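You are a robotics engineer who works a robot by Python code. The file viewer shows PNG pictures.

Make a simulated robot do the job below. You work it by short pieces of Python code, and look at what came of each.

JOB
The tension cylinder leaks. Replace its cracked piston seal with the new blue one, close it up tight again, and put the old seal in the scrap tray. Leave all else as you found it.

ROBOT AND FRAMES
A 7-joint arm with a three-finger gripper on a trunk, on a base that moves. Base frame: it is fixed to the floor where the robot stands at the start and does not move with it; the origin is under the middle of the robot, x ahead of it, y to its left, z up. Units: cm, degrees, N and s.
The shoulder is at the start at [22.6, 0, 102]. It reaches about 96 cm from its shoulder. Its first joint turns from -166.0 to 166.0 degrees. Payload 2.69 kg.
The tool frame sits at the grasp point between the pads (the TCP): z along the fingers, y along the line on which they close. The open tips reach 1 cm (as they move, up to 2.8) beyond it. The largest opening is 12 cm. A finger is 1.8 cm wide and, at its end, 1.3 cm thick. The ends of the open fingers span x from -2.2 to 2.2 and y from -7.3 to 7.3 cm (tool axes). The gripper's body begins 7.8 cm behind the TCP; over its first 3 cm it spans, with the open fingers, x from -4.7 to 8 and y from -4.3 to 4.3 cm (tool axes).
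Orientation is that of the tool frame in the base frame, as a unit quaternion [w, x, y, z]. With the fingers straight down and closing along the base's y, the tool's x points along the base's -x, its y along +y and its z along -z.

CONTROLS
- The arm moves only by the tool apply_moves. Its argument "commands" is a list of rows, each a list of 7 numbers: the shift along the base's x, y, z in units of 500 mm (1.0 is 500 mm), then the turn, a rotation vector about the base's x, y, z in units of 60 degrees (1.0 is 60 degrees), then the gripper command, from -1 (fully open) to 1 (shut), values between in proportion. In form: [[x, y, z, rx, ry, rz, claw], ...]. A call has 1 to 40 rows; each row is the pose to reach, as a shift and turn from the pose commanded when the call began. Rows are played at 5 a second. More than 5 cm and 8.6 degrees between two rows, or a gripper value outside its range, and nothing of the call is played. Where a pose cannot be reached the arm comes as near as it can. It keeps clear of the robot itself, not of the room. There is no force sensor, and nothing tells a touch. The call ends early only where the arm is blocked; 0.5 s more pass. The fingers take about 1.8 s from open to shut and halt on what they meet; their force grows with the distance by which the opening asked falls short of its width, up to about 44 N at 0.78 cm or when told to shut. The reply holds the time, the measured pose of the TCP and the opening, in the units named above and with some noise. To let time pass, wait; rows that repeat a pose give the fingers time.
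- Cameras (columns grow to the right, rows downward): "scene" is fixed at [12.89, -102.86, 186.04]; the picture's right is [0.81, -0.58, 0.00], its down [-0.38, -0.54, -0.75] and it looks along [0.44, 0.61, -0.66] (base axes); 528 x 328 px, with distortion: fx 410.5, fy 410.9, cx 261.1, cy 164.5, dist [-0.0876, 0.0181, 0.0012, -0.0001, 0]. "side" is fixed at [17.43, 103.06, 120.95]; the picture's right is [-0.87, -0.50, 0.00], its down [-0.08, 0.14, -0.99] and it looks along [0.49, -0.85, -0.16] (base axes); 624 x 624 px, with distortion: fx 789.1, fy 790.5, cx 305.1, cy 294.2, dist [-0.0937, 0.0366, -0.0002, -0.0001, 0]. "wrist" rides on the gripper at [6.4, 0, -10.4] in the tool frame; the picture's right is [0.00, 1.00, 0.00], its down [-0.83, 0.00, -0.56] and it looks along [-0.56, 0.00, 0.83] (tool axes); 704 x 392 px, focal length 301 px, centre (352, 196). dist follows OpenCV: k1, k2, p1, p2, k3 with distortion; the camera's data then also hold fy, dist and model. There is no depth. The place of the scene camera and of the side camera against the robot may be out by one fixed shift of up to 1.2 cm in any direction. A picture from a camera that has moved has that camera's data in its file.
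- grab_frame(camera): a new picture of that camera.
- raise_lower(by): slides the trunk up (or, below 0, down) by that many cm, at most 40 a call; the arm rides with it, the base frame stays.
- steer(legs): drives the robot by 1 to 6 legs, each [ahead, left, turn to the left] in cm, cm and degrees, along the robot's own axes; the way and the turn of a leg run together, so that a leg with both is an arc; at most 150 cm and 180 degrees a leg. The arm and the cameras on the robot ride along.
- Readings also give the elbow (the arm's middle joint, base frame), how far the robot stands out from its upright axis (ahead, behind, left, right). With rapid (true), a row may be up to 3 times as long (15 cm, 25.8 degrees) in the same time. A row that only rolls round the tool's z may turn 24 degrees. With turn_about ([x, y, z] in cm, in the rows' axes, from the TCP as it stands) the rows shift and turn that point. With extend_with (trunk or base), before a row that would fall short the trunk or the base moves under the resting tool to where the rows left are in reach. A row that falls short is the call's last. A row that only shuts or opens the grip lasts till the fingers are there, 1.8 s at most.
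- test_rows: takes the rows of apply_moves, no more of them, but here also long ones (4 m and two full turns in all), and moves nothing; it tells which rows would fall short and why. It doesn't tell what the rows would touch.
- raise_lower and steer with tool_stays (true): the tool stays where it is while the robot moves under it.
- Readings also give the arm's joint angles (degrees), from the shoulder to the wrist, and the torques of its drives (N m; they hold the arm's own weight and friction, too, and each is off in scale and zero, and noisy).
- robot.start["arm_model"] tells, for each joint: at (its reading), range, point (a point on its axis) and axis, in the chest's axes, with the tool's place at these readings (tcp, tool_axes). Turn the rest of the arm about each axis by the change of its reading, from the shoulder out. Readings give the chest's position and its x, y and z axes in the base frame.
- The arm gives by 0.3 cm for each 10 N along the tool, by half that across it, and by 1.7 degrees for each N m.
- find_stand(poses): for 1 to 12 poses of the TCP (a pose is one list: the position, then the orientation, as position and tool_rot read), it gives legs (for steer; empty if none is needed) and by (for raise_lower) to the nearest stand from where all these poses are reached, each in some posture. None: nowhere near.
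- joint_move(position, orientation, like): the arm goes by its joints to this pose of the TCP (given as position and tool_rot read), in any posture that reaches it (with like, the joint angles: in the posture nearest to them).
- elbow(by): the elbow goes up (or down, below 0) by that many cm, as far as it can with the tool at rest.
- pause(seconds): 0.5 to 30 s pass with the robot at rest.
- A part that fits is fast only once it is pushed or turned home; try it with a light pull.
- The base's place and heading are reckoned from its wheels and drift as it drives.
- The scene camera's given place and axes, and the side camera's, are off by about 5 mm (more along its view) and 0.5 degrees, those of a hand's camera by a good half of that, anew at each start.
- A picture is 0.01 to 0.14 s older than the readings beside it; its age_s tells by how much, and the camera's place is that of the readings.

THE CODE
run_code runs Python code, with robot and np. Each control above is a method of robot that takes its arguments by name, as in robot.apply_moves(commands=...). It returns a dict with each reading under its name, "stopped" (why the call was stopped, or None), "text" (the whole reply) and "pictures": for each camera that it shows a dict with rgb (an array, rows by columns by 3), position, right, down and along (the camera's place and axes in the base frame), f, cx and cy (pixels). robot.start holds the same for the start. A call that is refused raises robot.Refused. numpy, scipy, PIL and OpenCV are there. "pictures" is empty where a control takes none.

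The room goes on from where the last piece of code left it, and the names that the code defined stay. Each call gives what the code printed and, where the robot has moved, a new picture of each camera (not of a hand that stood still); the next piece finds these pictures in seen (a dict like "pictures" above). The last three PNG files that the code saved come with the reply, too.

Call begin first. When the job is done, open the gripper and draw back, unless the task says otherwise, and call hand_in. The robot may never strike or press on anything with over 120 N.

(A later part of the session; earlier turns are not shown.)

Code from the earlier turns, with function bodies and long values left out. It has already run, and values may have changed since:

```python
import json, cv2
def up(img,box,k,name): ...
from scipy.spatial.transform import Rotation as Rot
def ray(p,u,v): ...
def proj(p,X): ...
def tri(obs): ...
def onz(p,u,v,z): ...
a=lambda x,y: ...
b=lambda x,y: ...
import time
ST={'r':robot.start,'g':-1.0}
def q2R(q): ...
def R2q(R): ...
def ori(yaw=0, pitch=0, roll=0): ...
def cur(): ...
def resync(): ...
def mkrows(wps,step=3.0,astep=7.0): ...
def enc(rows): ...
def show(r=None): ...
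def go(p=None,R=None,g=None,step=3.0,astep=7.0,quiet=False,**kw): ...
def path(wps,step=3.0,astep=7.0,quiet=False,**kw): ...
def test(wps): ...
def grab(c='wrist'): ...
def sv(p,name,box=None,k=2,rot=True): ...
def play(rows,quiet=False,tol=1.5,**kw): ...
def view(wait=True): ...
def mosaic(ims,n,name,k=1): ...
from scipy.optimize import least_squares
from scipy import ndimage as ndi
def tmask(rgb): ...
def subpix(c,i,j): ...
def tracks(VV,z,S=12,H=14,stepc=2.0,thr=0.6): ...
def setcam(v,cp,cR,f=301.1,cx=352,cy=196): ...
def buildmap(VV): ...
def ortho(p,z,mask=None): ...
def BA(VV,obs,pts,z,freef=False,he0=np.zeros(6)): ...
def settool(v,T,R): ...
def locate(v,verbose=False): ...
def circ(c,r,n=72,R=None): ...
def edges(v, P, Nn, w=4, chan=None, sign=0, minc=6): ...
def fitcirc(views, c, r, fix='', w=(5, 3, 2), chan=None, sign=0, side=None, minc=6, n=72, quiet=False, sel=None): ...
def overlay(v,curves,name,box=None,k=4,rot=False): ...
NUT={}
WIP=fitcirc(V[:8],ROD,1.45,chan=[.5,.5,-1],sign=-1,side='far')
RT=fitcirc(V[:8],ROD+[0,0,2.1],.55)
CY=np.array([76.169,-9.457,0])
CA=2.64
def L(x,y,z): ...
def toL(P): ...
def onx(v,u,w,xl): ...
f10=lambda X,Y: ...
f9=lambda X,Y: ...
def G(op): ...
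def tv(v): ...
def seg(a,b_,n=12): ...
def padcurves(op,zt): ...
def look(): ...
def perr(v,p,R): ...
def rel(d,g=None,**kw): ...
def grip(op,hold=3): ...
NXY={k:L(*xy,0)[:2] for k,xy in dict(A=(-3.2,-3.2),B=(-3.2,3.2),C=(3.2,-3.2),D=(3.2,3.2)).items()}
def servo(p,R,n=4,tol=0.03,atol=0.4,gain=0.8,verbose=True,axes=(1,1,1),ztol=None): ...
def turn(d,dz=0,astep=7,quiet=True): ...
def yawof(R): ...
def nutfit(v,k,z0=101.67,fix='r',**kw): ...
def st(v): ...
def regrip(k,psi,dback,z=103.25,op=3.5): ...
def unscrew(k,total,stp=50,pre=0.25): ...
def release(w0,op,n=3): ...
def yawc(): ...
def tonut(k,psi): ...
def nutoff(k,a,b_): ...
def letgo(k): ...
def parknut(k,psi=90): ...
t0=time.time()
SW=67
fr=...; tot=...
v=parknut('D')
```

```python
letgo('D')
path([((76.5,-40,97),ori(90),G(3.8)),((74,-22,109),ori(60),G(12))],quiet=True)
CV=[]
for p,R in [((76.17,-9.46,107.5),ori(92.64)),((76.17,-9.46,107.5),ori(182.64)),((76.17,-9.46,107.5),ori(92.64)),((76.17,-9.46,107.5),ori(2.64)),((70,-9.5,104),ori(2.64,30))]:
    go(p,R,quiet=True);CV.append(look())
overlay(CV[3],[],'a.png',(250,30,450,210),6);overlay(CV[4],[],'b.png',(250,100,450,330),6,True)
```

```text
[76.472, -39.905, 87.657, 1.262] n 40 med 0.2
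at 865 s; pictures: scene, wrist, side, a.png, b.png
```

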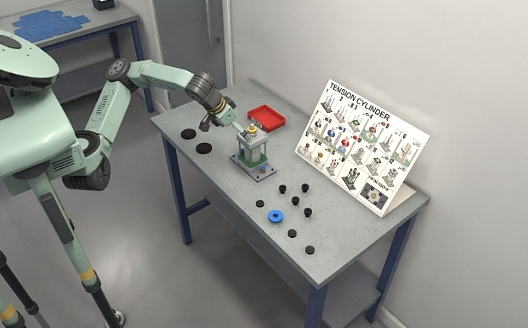

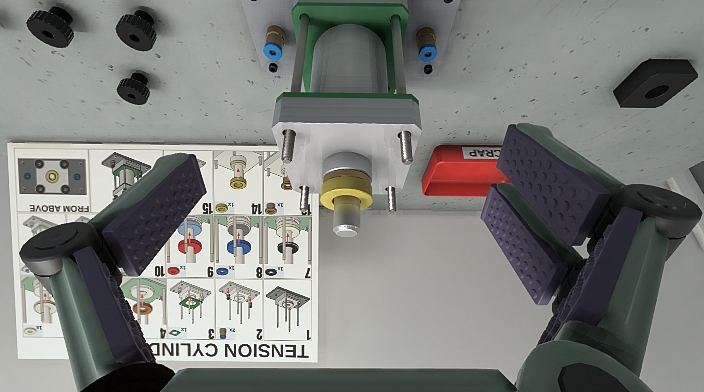

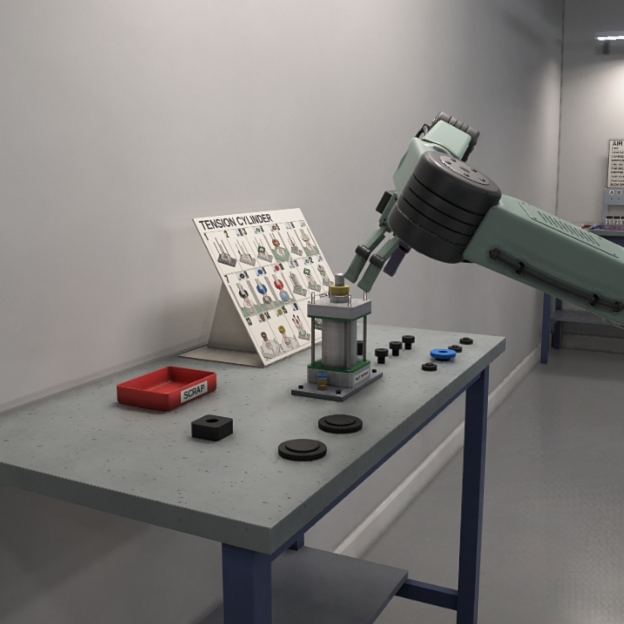

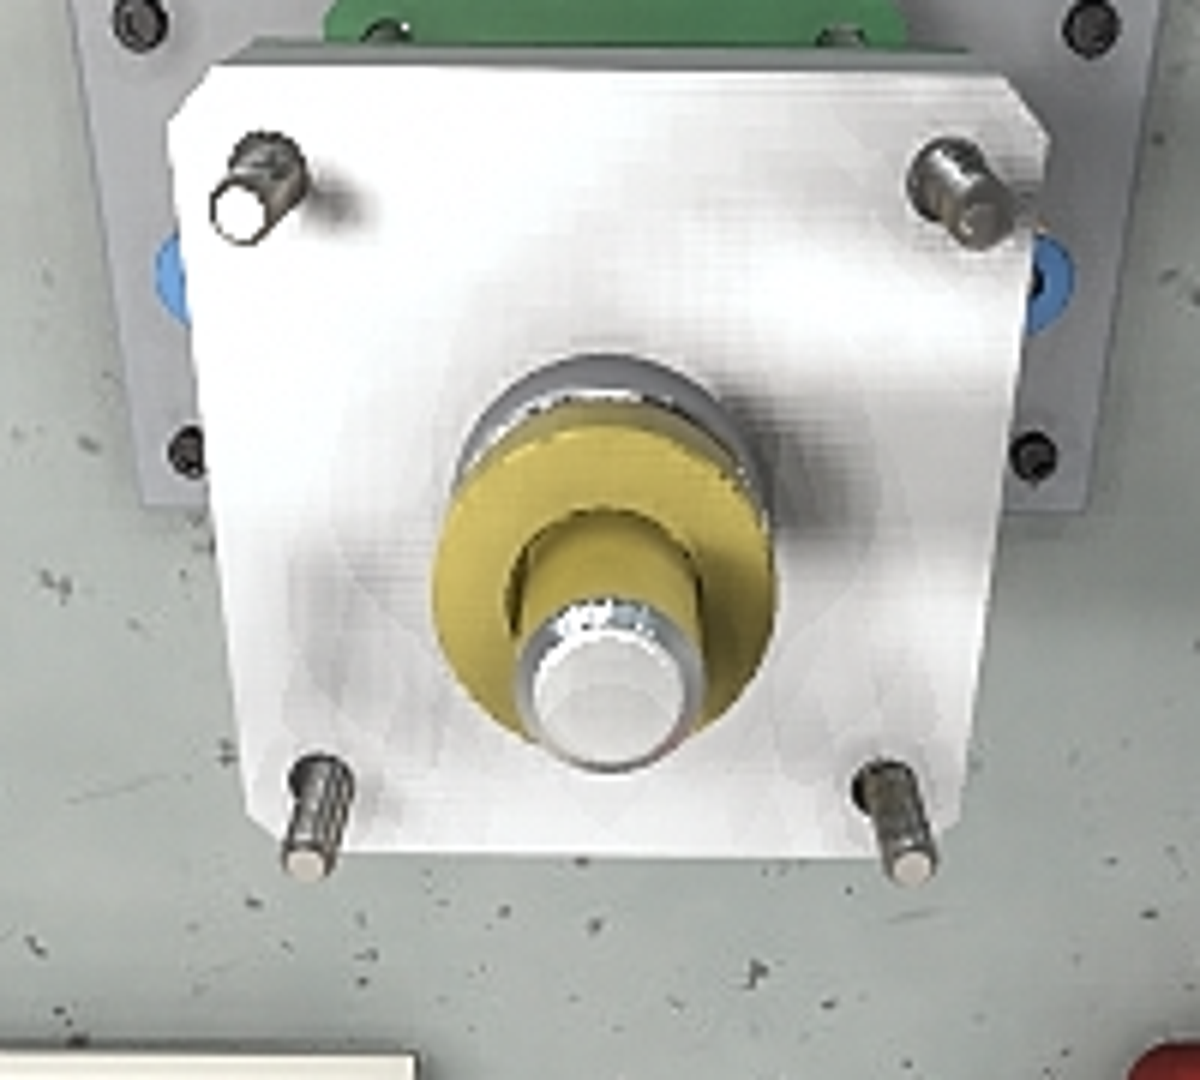

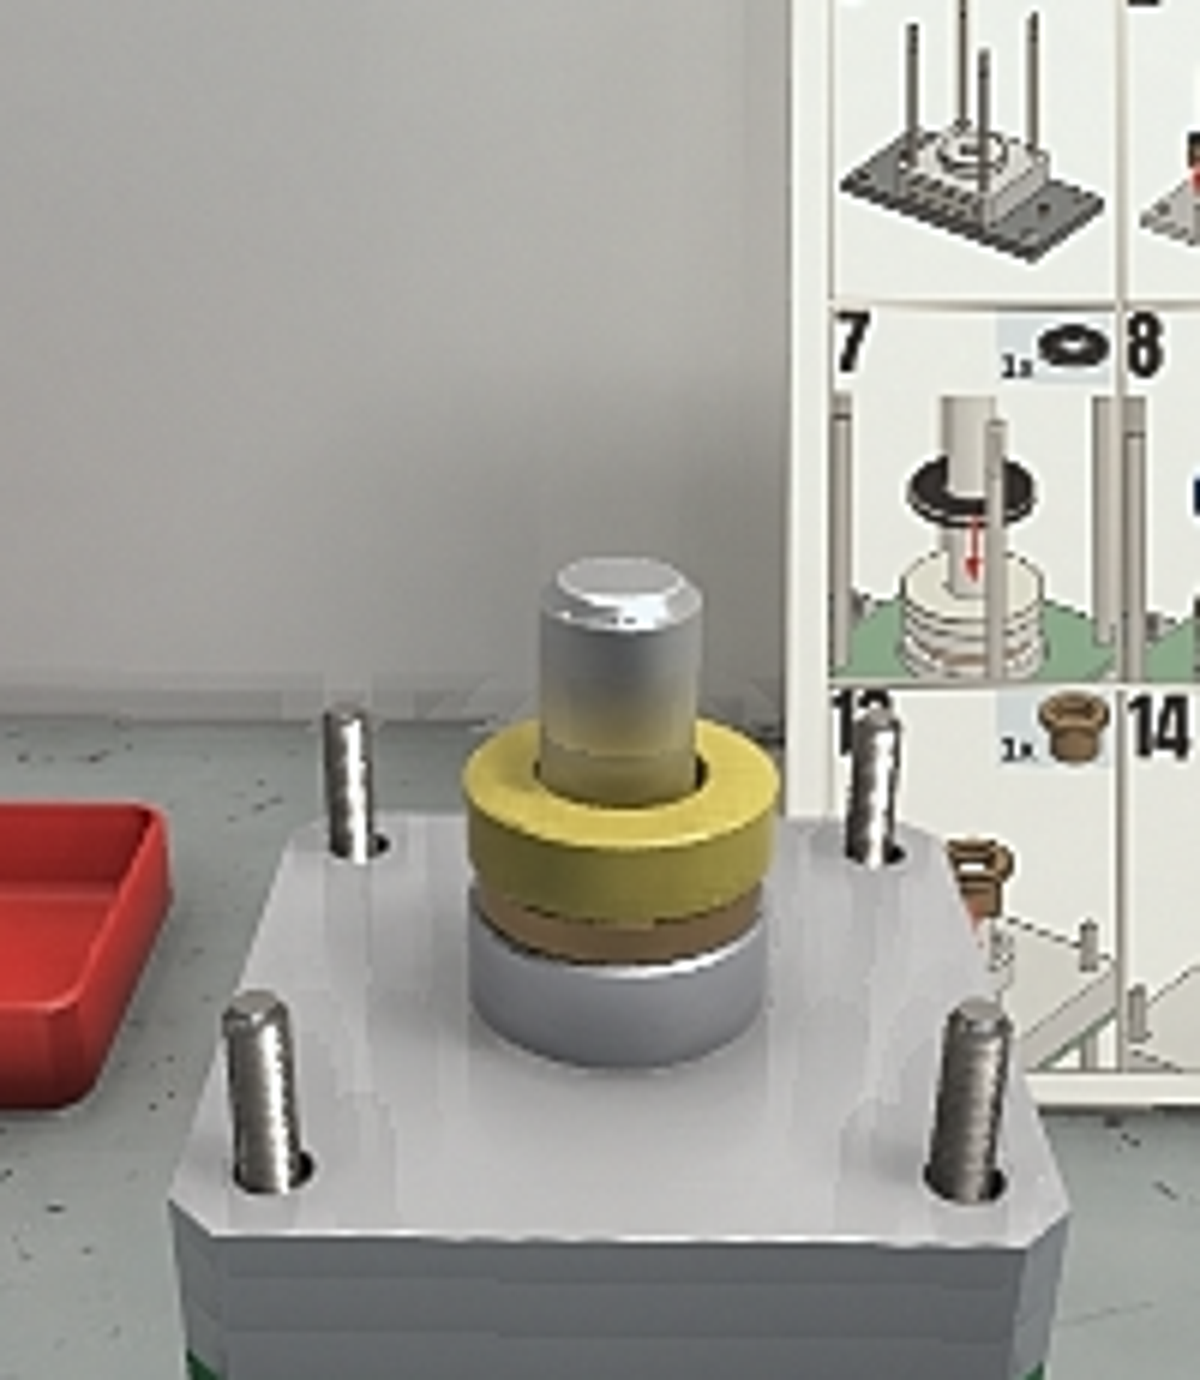

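```python
WIP2=fitcirc(CV[:4],WIP[:3],1.578,chan=[.5,.5,-1],sign=-1,side='far')
RT2=fitcirc(CV[:4],RT[:3],.6,w=(2,2))
R0=ori(CA)
path([((72,-9.46,108),ori(CA,10),G(4.4)),((*WIP2[:2],108),R0,G(4.4)),((*WIP2[:2],105),R0,G(4.4),1.0)],quiet=True)
v=servo((*WIP2[:2],105),R0,tol=.06)
rel((0,0,-1.25),step=.5,quiet=True);v=servo((*WIP2[:2],103.75),R0,tol=.04,ztol=.05)
print(grip(2.8,4));WG=look();st(WG)
rel((0,0,.8),step=.3,quiet=True);v=look();st(v)
overlay(WG,[],'a.png',(270,90,430,260),6);overlay(v,[],'b.png',(270,90,430,260),6)
```

```text
[76.163, -9.511, 101.825, 1.58] n 125 med 0.1
[76.118, -9.443, 104.031, 0.604] n 288 med 0.39
  servo 1 [-0.024, 0.045, -0.075] [-0.01, -0.07, 0.06] 386
  servo 1 [-0.015, 0.014, 0.018] [-0.0, -0.05, 0.07] 374
3.08
tp [ 76.18  -9.55 103.73] cmd [ 76.27  -9.42 103.63] ypr [ 2.56  0.04 -0.  ] cyaw 2.6 T [-0.27 15.05 -7.18 -3.29  0.06  0.32  0.05] op 3.08
tp [ 76.23  -9.56 104.49] cmd [ 76.27  -9.42 104.43] ypr [2.61 0.09 0.08] cyaw 2.6 T [ 0.36 15.66 -8.18 -3.13 -0.05 -0.11  0.06] op 3.08
at 875 s; pictures: scene, wrist, side, a.png, b.png
```

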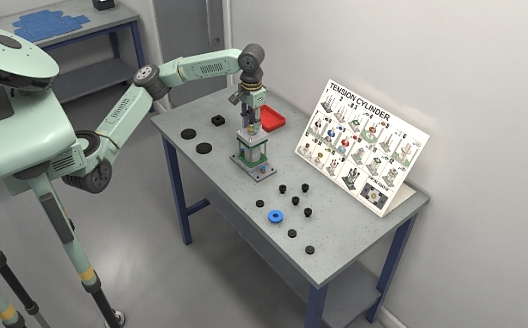

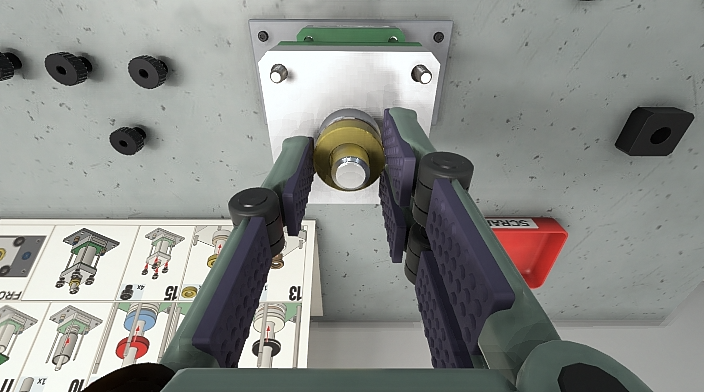

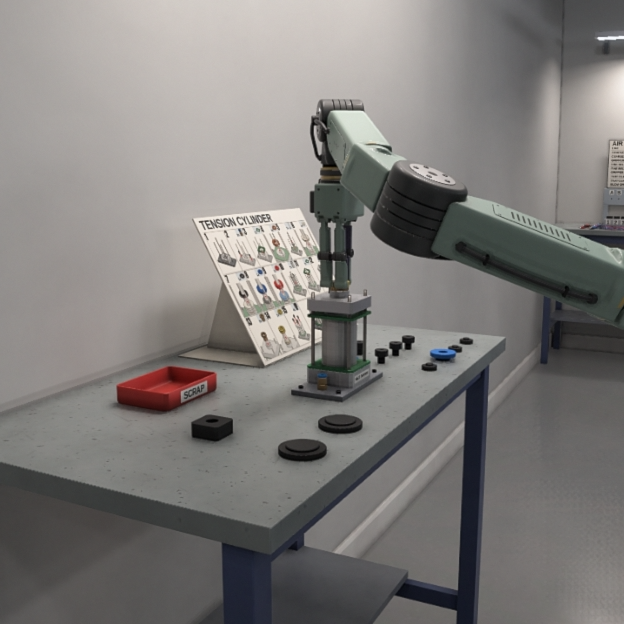

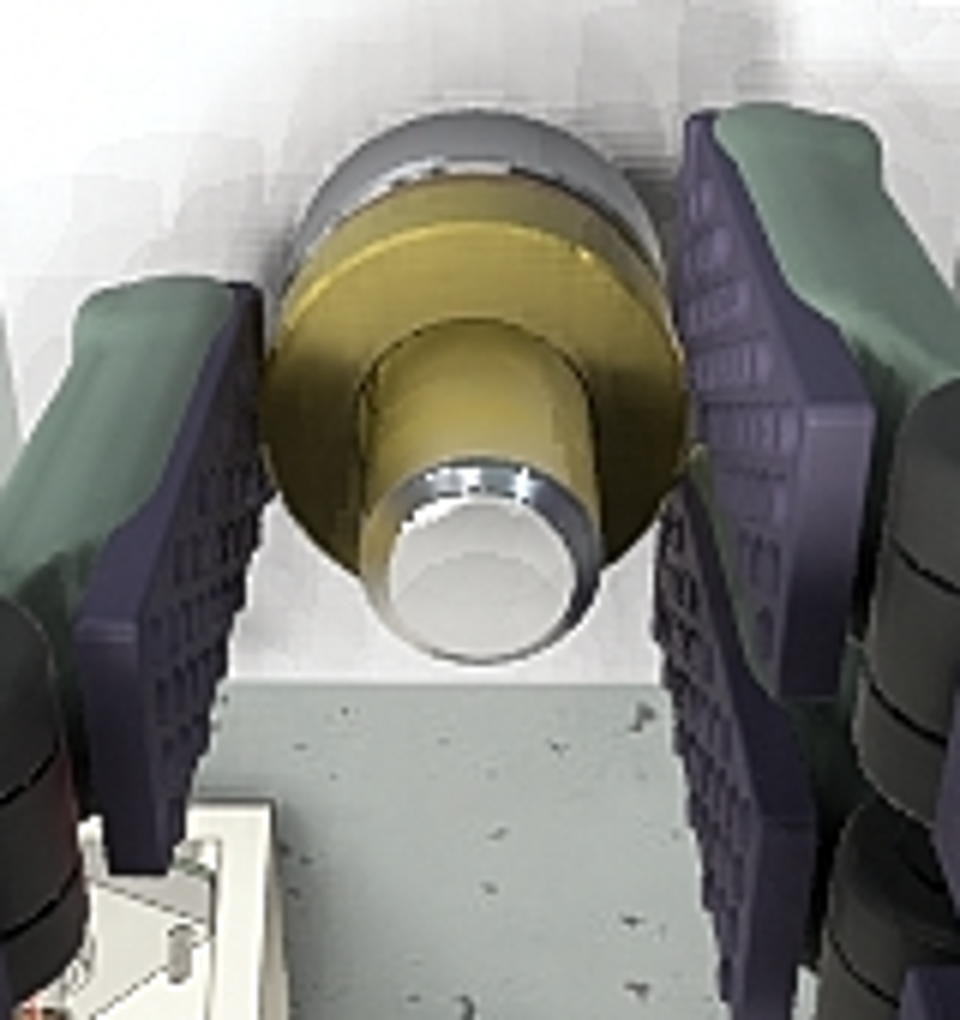

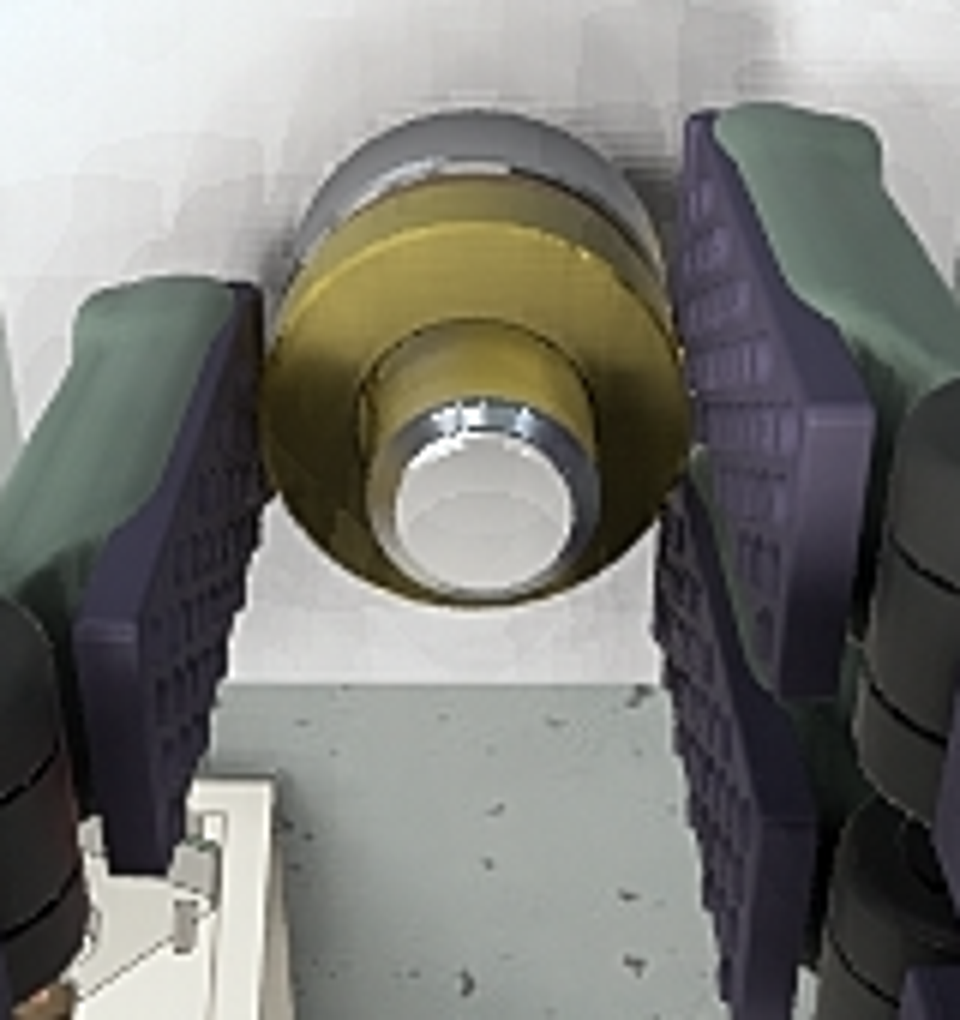

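```python
sd=grab('side');sv(sd,'a.png',(290,255,390,335),10,False)
rel((0,0,-.85),step=.3,quiet=True);v=look();st(v)
release(3.2,4.4);rel((0,0,3),step=1,quiet=True);grip(9.6,5)
go((*CY[:2],103),R0,step=1.5,quiet=True);v=servo((*CY[:2],103),R0,tol=.06)
def sq(c,ang,h=4.0,ch=.4,n=14):
    Rr=Rot.from_euler('z',ang,degrees=True);k=h-ch
    return [np.array(c)+Rr.apply(seg(a,b_,n)) for a,b_ in (((-h,-k,0),(-h,k,0)),((-k,h,0),(k,h,0)),((h,k,0),(h,-k,0)),((k,-h,0),(-k,-h,0)))]
overlay(v,sq((*CY[:2],99.15),CA)+[circ(WIP[:3],1.58,36)],'b.png',(220,30,480,260),5)
```

```text
tp [ 76.27  -9.55 103.73] cmd [ 76.27  -9.42 103.58] ypr [ 2.6   0.29 -0.17] cyaw 2.6 T [ 0.63 14.78 -7.18 -2.89 -0.18 -0.03  0.08] op 3.08
  servo 1 [0.035, 0.01, 0.036] [0.09, -0.31, 0.08] 283
at 883 s; pictures: scene, wrist, side, a.png, b.png
```

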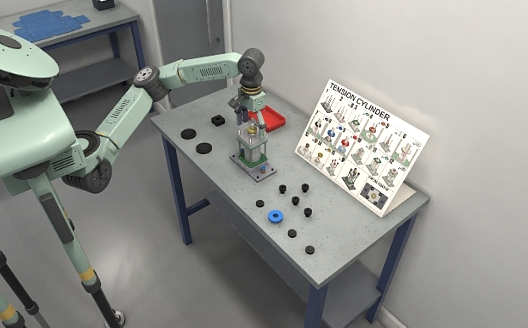

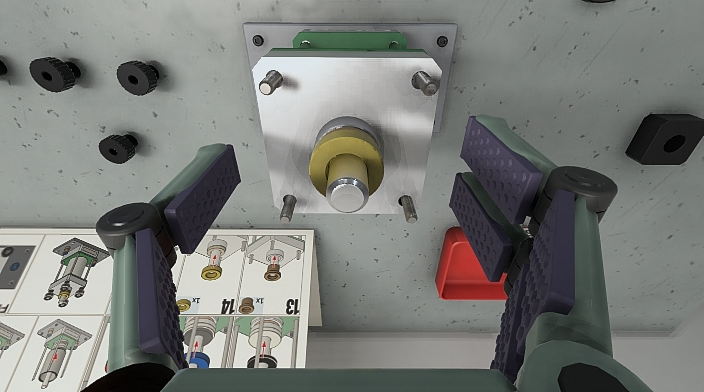

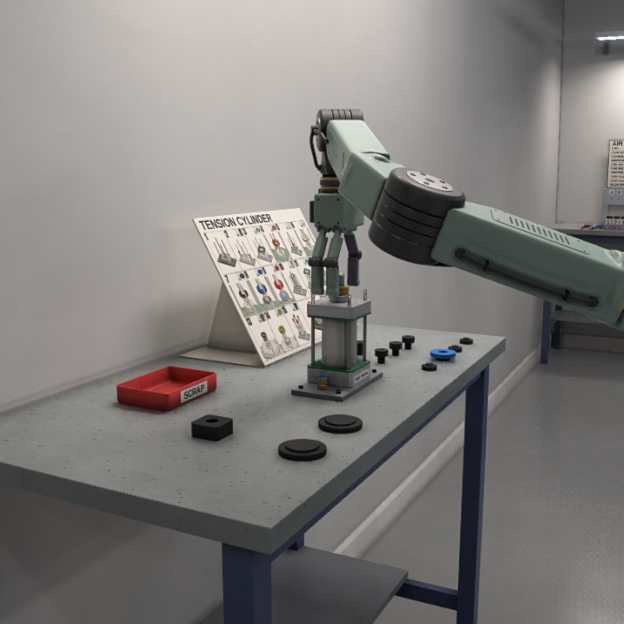

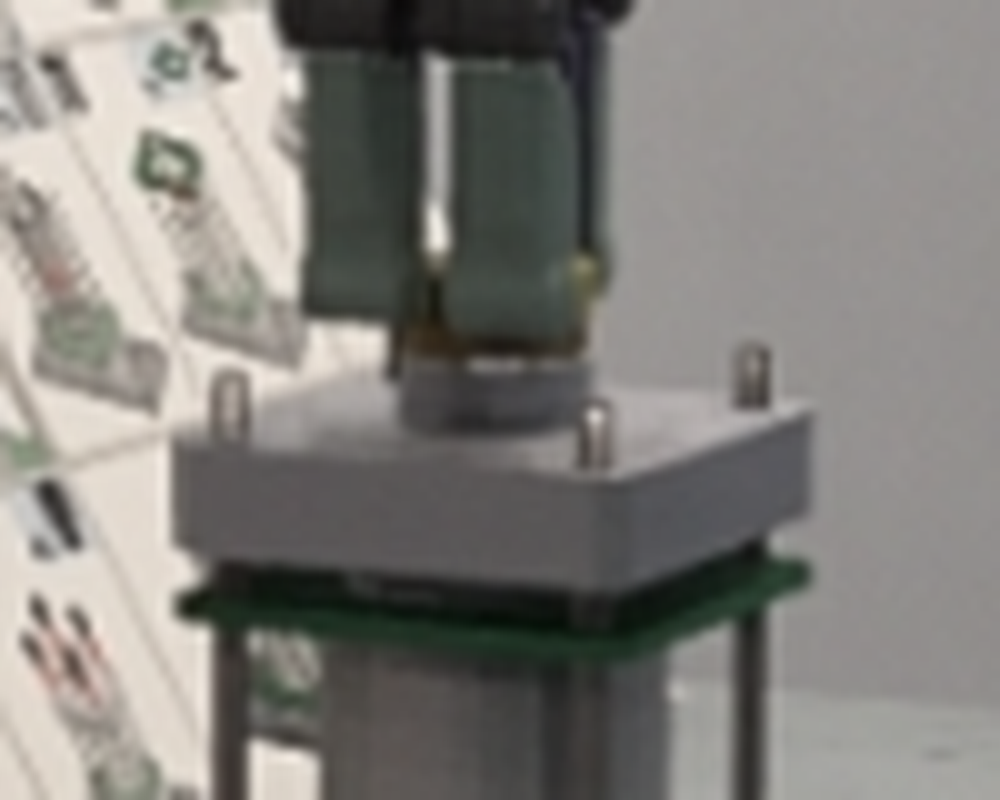

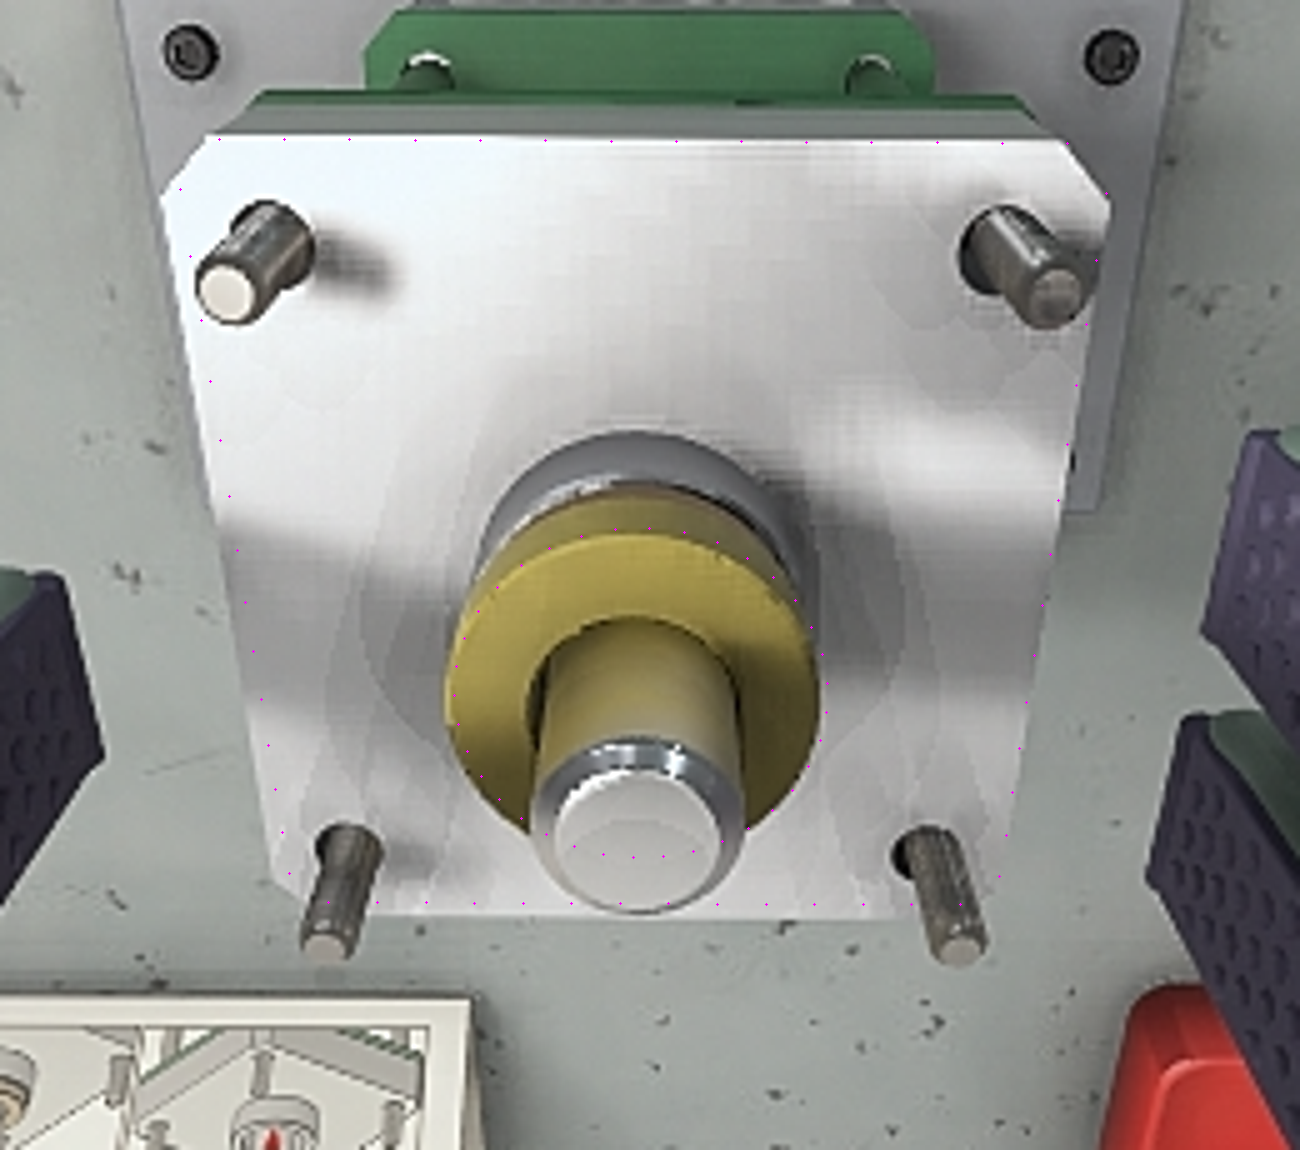

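```python
def edges2(v,P,T,N,w=4,chan=None,sign=0,minc=5):
    uv=proj(v,P);t=proj(v,P+.02*T)-uv;n=proj(v,P+.02*N)-uv
    nn=np.stack([t[:,1],-t[:,0]],1);nn/=np.linalg.norm(nn,axis=1,keepdims=True)+1e-12;nn*=np.sign((nn*n).sum(1))[:,None]
    im=v['rgb'].astype(np.float32)
    if chan is not None: im=(im@np.array(chan,np.float32))[...,None]
    ts=np.arange(-w,w+.01,.25);Q=uv[:,None]+ts[None,:,None]*nn[:,None]
    pr=cv2.remap(im,Q[...,0].astype(np.float32),Q[...,1].astype(np.float32),cv2.INTER_CUBIC,borderMode=cv2.BORDER_REPLICATE).reshape(len(P),len(ts),-1)
    g=ndi.gaussian_filter1d(pr,2.0,axis=1,order=1)*4
    gm=np.linalg.norm(g,axis=2)/np.sqrt(g.shape[2]) if sign==0 else sign*g.mean(2)
    k=gm.argmax(1);ok=(k>1)&(k<len(ts)-2)&(gm.max(1)>minc)&(uv[:,0]>3)&(uv[:,0]<im.shape[1]-4)&(uv[:,1]>3)&(uv[:,1]<im.shape[0]-4)
    k=np.clip(k,1,len(ts)-2);i=np.arange(len(P));a,b_,c=gm[i,k-1],gm[i,k],gm[i,k+1]
    off=ts[k]+.25*np.clip((a-c)/(2*(a-2*b_+c)-1e-9),-1,1)
    return ok,uv+off[:,None]*nn,nn
def mcirc(c,r,a0=0,a1=360,n=48,**o):
    a=np.radians(np.linspace(a0,a1,n,endpoint=False));N=np.stack([np.cos(a),np.sin(a),0*a],1)
    return (np.array(c)+r*N,np.stack([-N[:,1],N[:,0],0*a],1),N,o)
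def mline(a,b_,nrm,n=20,**o):
    d=np.array(b_,float)-a;return (np.linspace(a,b_,n),np.tile(d/np.linalg.norm(d),(n,1)),np.tile(np.array(nrm,float),(n,1)),o)
def msq(h,z,k=3.4,n=24,**o):
    return [mline((-h,-k,z),(-h,k,z),(-1,0,0),n,**o),mline((-k,h,z),(k,h,z),(0,1,0),n,**o),mline((h,k,z),(h,-k,z),(1,0,0),n,**o),mline((k,-h,z),(-k,-h,z),(0,-1,0),n,**o)]
KEYS=['x','y','z','rx','ry','rz','a','b']
def fitmodel(views,mf,x0,free,w=(4,2.5,2),Rb=None,quiet=False,prior=None):
    x=np.r_[np.array(x0,float),np.zeros(8)][:8];fi=[KEYS.index(k) for k in free.split()];Rb=Rb or Rot.identity();xi=x.copy()
    def pose(z): return Rb*Rot.from_euler('ZYX',[z[5],z[4],z[3]],degrees=True)
    for ww in w:
        R=pose(x);E=[]
        for v in views:
            for ci,(P,T,N,o) in enumerate(mf(x[6],x[7])):
                o=dict(o);side=o.pop('side',None);Pw=x[:3]+R.apply(P);Nw=R.apply(N)
                ok,uv,nn=edges2(v,Pw,R.apply(T),Nw,ww,**o);cs=((v['position']-Pw)*Nw).sum(1)
                if side=='far': ok&=cs<0
                if side=='near': ok&=cs>0
                if 'occ' in v: ok&=v['occ'][np.clip(uv[:,1].round().astype(int),0,391),np.clip(uv[:,0].round().astype(int),0,703)]==0
                E.append((v,ci,ok,uv,nn))
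        def f(y):
            z=x.copy();z[fi]=y;R=pose(z);M=mf(z[6],z[7])
            r=np.concatenate([((proj(v,z[:3]+R.apply(M[ci][0]))-uv)*nn).sum(1)[ok] for v,ci,ok,uv,nn in E])
            return r if prior is None else np.r_[r,[(z[KEYS.index(k)]-xi[KEYS.index(k)])/s_*.2 for k,s_ in prior.items()]]
        so=least_squares(f,x[fi],loss='cauchy',f_scale=0.3,x_scale=.1);x[fi]=so.x
    if not quiet: print('fit',np.round(x,3).tolist(),'n',len(so.fun),'med',round(float(np.median(np.abs(so.fun))),2))
    R=pose(x);fitmodel.curves=[x[:3]+R.apply(m[0]) for m in mf(x[6],x[7])]
    return x
capm=lambda a,b_: msq(4.1+a,0)+[mcirc((0,0,2.62+b_),1.58,chan=[.5,.5,-1],sign=-1,side='far')]
xc=fitmodel(CV[:5],capm,[*CY[:2],99.15,0,0,CA],'x y z rz a b')
xc2=fitmodel([v],capm,xc,'x y rz')
Rc=ori(xc2[5])
go((*xc2[:2],101),Rc,step=1,quiet=True);go((*xc2[:2],99.87),Rc,step=.5,quiet=True);v=servo((*xc2[:2],99.87),Rc,tol=.04,ztol=.05,atol=.25)
print(grip(7.5,5));CG=look();st(CG)
rel((0,0,.8),step=.3,quiet=True);v=look();st(v)
sd=grab('side');sv(sd,'a.png',(290,255,390,335),10,False)
```

```text
fit [76.156, -9.516, 99.212, 0.0, 0.0, 2.359, -0.006, -0.009] n 576 med 0.15
fit [76.23, -9.528, 99.212, 0.0, 0.0, 2.46, -0.006, -0.009] n 109 med 0.17
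  servo 4 [-0.056, -0.038, -0.064] [-0.03, 0.02, -0.1] 225
8.22
tp [76.28 -9.5  99.95] cmd [76.36 -9.43 99.81] ypr [ 2.57 -0.03 -0.  ] cyaw 2.3 T [ 0.05 14.42 -7.25 -2.24 -0.06  0.16  0.05] op 8.22
tp [ 76.3   -9.49 100.56] cmd [ 76.36  -9.43 100.61] ypr [2.6  0.02 0.  ] cyaw 2.3 T [-0.25 15.6  -8.72 -2.78  0.19  0.    0.02] op 8.22
at 893 s; pictures: scene, wrist, side, a.png
```

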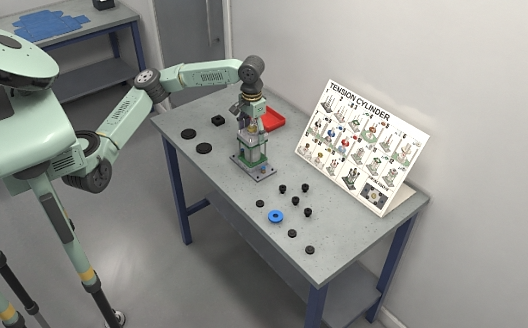

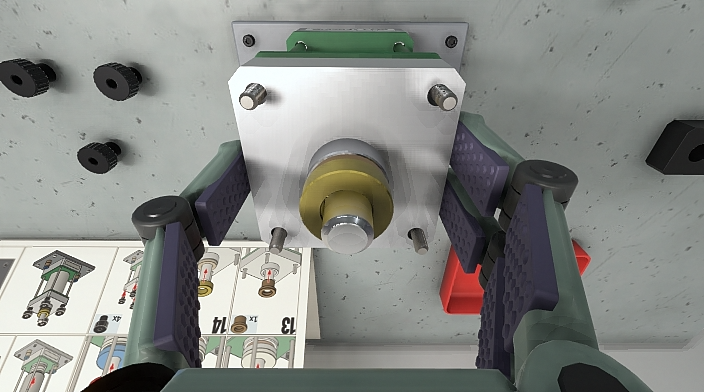

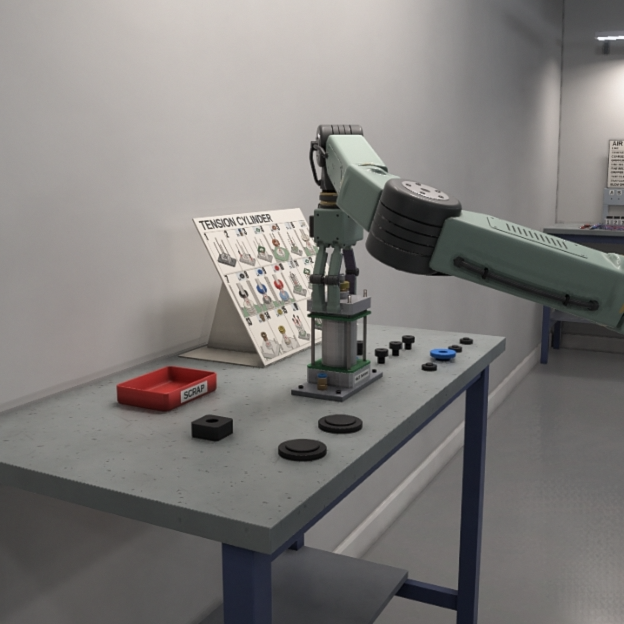

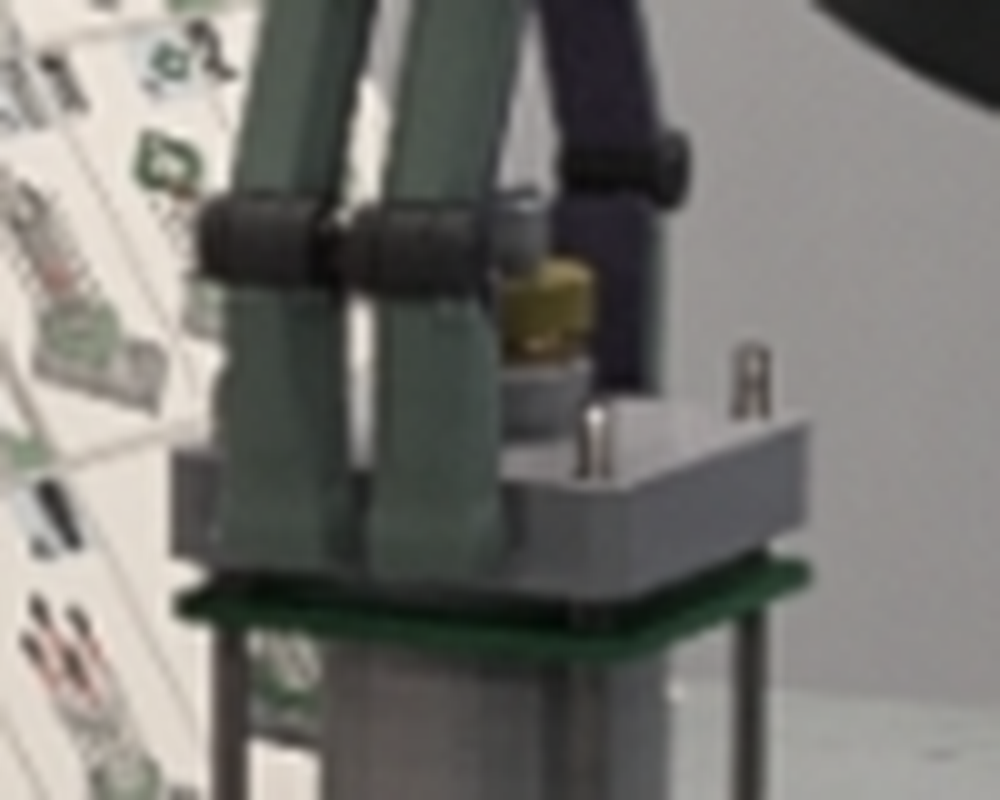

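```python
def Rof(x): return Rot.from_euler('ZYX',[x[5],x[4],x[3]],degrees=True)
def inhand(v,x): return v['tR'].inv().apply(x[:3]-v['tp']),v['tR'].inv()*Rof(x)
def objat(v,H):
    e=(v['tR']*H[1]).as_euler('ZYX',degrees=True);return np.r_[v['tp']+v['tR'].apply(H[0]),e[2],e[1],e[0],0,0]
def toolfor(H,p,yaw):
    R=Rot.from_euler('z',yaw,degrees=True)*H[1].inv();return np.array(p,float)-R.apply(H[0]),R
xg=fitmodel([CG],capm,xc2,'x y z rz rx ry');HC=inhand(CG,xg)
x1=fitmodel([v],capm,objat(v,HC),'x y z rz rx ry');HC=inhand(v,x1);print(HC[0])
def slide(H,yaw,zs,xy=None,step=.5,gain=.7,model=None,cb=None):
    # move a held part along the cylinder axis, re-centring after each leg
    xy=CY[:2] if xy is None else xy;v=look()
    for z in zs:
        o=objat(v,H);e=np.array([*(xy-o[:2])*gain,z-o[2]])
        _,Rt=toolfor(H,o[:3],yaw);a=(Rt*v['tR'].inv()).as_rotvec();a=a*(0.5 if np.degrees(np.abs(a).max())>.3 else 0)
        go(ST['p']+e,Rot.from_rotvec(a)*ST['R'],step=step,quiet=True);v=look();o=objat(v,H)
        print('z %.2f'%z,'obj',(o[:3]-[*xy,z]).round(3).tolist(),(o[3:6]-[0,0,yaw]).round(2).tolist(),'lag',(v['tp']-v['cp']).round(2).tolist(),'T',v['T'],v['open'])
        if abs(o[2]-z)>0.3: print('HELD UP');break
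    return v
v=slide(HC,CA,[100.6,101.6,103,104.5,106,107.5])
sd=grab('side');sv(sd,'a.png',(280,215,400,335),8,False)
```

```text
fit [76.232, -9.522, 99.206, 0.008, -0.195, 2.501, -0.006, -0.009] n 105 med 0.16
fit [76.258, -9.511, 99.804, 0.079, -0.202, 2.561, 0.0, 0.0] n 104 med 0.16
[ 0.05 -0.02  0.75]
z 100.60 obj [0.023, 0.034, 0.046] [0.08, -0.24, -0.12] lag [-0.06, -0.01, -0.01] T [ 0.3  15.02 -8.38 -2.52 -0.07  0.11  0.02] 8.22
z 101.60 obj [-0.008, -0.063, 0.104] [0.08, -0.23, -0.12] lag [-0.08, -0.08, 0.1] T [ 0.32 15.29 -8.03 -3.24 -0.03  0.09  0.07] 8.22
z 103.00 obj [0.043, -0.124, -0.028] [0.07, -0.23, -0.13] lag [-0.03, -0.18, 0.07] T [-0.1  15.29 -8.35 -3.18  0.05  0.18  0.08] 8.22
z 104.50 obj [-0.023, 0.018, 0.063] [0.07, -0.22, -0.12] lag [-0.07, -0.13, 0.13] T [ 0.33 15.9  -8.04 -3.63 -0.05  0.13  0.11] 8.22
z 106.00 obj [0.021, 0.021, -0.097] [0.08, -0.23, -0.13] lag [-0.04, -0.11, 0.03] T [ 0.11 15.36 -8.01 -3.09 -0.02  0.07  0.1 ] 8.22
z 107.50 obj [-0.042, 0.04, -0.002] [0.07, -0.25, -0.13] lag [-0.09, -0.08, 0.03] T [-0.02 15.29 -8.19 -3.31  0.03  0.06  0.04] 8.22
at 902 s; pictures: scene, wrist, side, a.png
```

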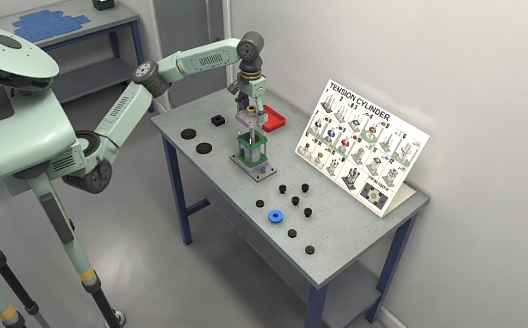

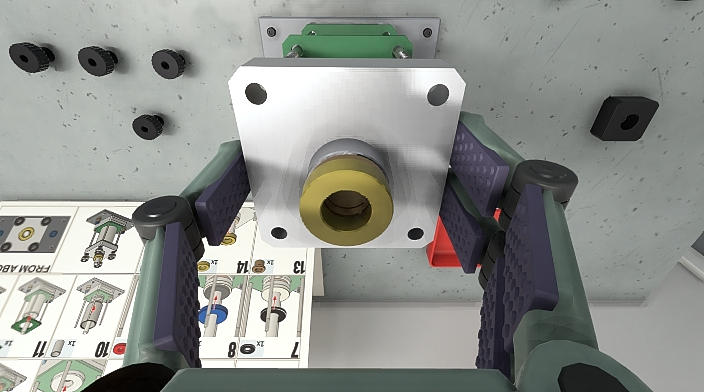

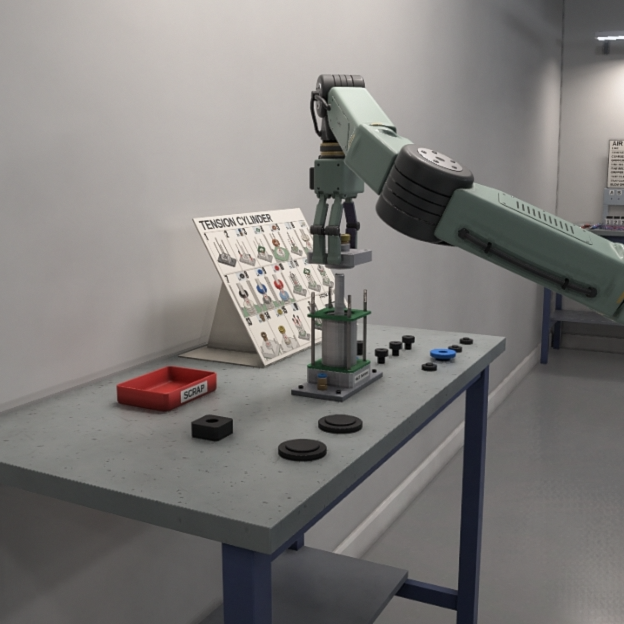

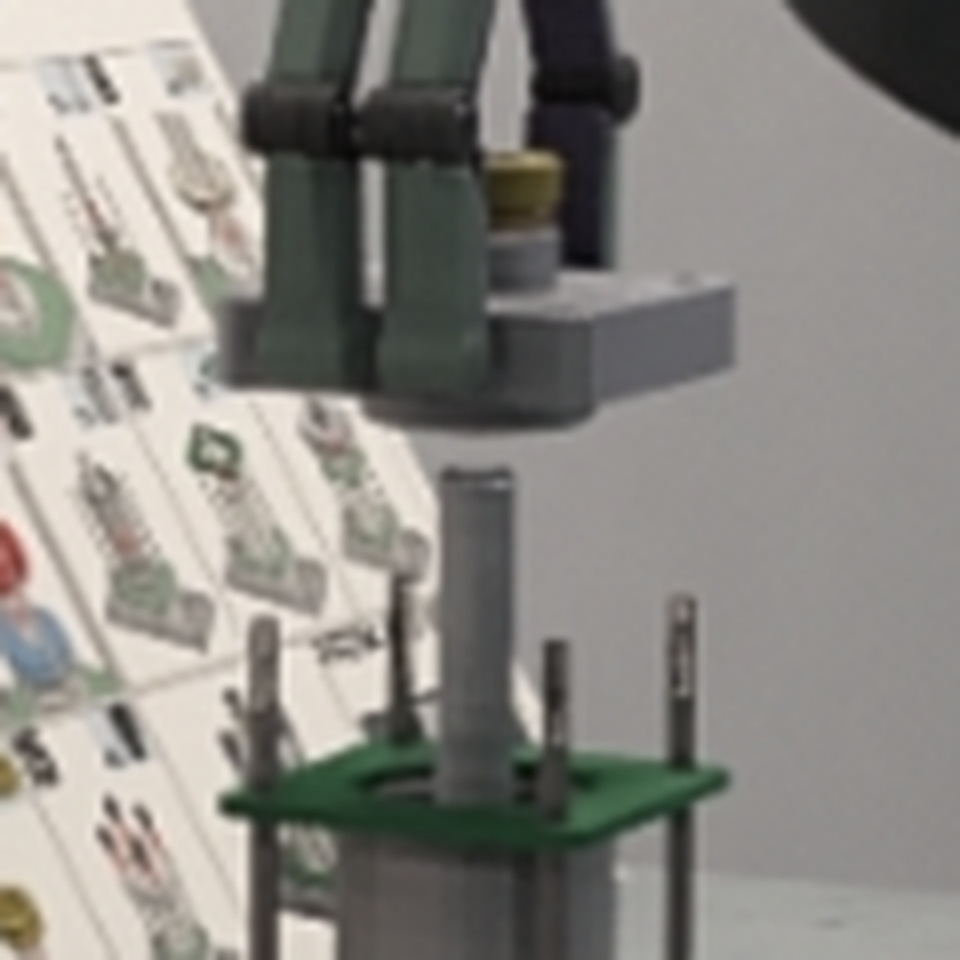

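```python
x1=fitmodel([v],capm,objat(v,HC),'x y z rz rx ry');print(inhand(v,x1)[0])
CAPXY=np.array([84.5,4.8])
p,R=toolfor(HC,(*CAPXY,89.5),CA)
rel((0,0,1),quiet=True)
path([((79,4.8,ST['p'][2]),R,ST['g']),((*CAPXY,100),R,ST['g']),(p,R,ST['g'])],step=2)
v=servo(p,R,tol=.15,atol=.2,ztol=.15)
def lower(dz,n,v=None,thr=.12):
    # go down in small steps till the hand stops following
    v=v or look();l0=v['tp'][2]-v['cp'][2]
    for i in range(n):
        rel((0,0,-dz),quiet=True);v=look();lag=v['tp'][2]-v['cp'][2]-l0
        print('  z %.3f lag %.3f'%(v['tp'][2],lag),v['T'],v['n'])
        if lag>thr: break
    return v
rel((0,0,-1.2),step=.4,quiet=True)
v=lower(.15,10,thr=.17);print(objat(v,HC))
```

```text
fit [76.127, -9.419, 107.486, 0.012, -0.219, 2.49, 0.0, 0.0] n 124 med 0.17
[ 0.05 -0.03  0.77]
t 906.9 p [84.58  4.6  90.37] err [ 0.03 -0.23  0.12] ypr [ 2.52  0.35 -0.45] open 8.22 J [-39.5, 96.4, 82.4, 69.6, 85.9, 99.4, 146.6] T [0.05, 18.44, -8.63, -0.72, 0.0, 0.12, 0.05] elb [52.68, 19.83, 107.77] stop None
  servo 1 [0.011, 0.016, -0.019] [0.01, 0.14, 0.12] 121
  z 88.823 lag -0.070 [ 0.66 17.93 -8.31 -1.01  0.03  0.16  0.07] 94
  z 88.677 lag -0.067 [ 0.13 18.65 -8.54 -1.24 -0.07  0.09  0.05] 96
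  z 88.567 lag -0.026 [ 0.1  18.08 -7.78 -0.18 -0.1   0.01  0.11] 89
  z 88.563 lag 0.120 [ 0.14 16.9  -7.3  -0.66 -0.06  0.03  0.1 ] 88
  z 88.564 lag 0.270 [ 0.49 15.9  -6.48  0.08 -0.31  0.08  0.04] 88
[84.47  4.85 87.81  0.08 -0.25  2.51  0.    0.  ]
at 915 s; pictures: scene, wrist, side
```

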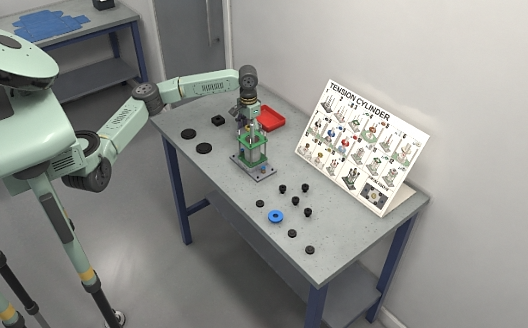

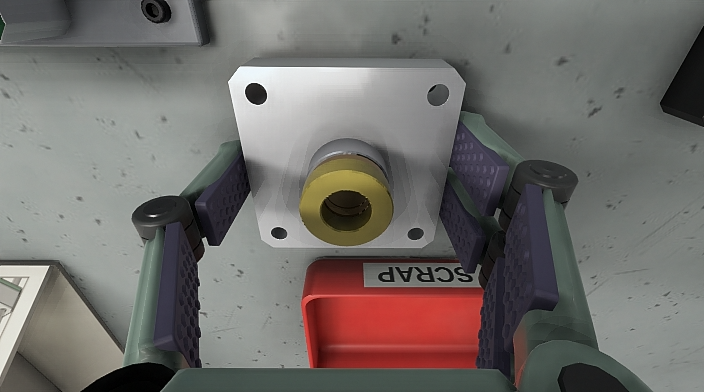

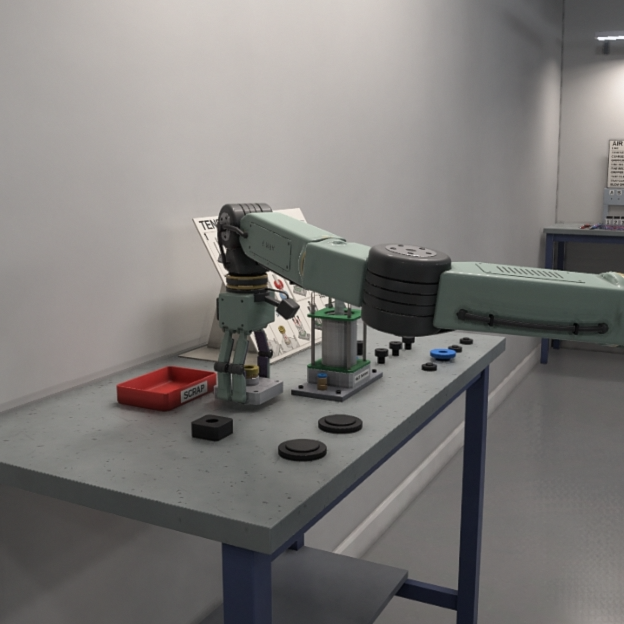

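```python
rel((0,0,.22),quiet=True);release(8.3,9.6);rel((0,0,4),step=1,quiet=True);v=look()
XCAP=fitmodel([v],capm,[84.47,4.85,87.81,0,0,2.5],'x y z rz')
path([((82,4.8,108),R0,G(9.6)),((76.17,-9.46,108),R0,G(9.6))],quiet=True)
GV=[look()]
go((80.3,-9.27,108),R0,quiet=True);GV.append(look())
go((76.17,-9.46,108),ori(92.64),quiet=True);GV.append(look())
go((76.17,-9.46,108),R0,quiet=True);go((76.17,-9.46,103),R0,quiet=True);GV.append(look())
overlay(GV[1],[],'a.png',(250,0,450,150),6);overlay(GV[3],[],'b.png',(230,20,470,240),5)
```

```text
fit [84.466, 4.826, 87.804, 0.0, 0.0, 2.515, 0.0, 0.0] n 124 med 0.13
at 930 s; pictures: scene, wrist, side, a.png, b.png
```

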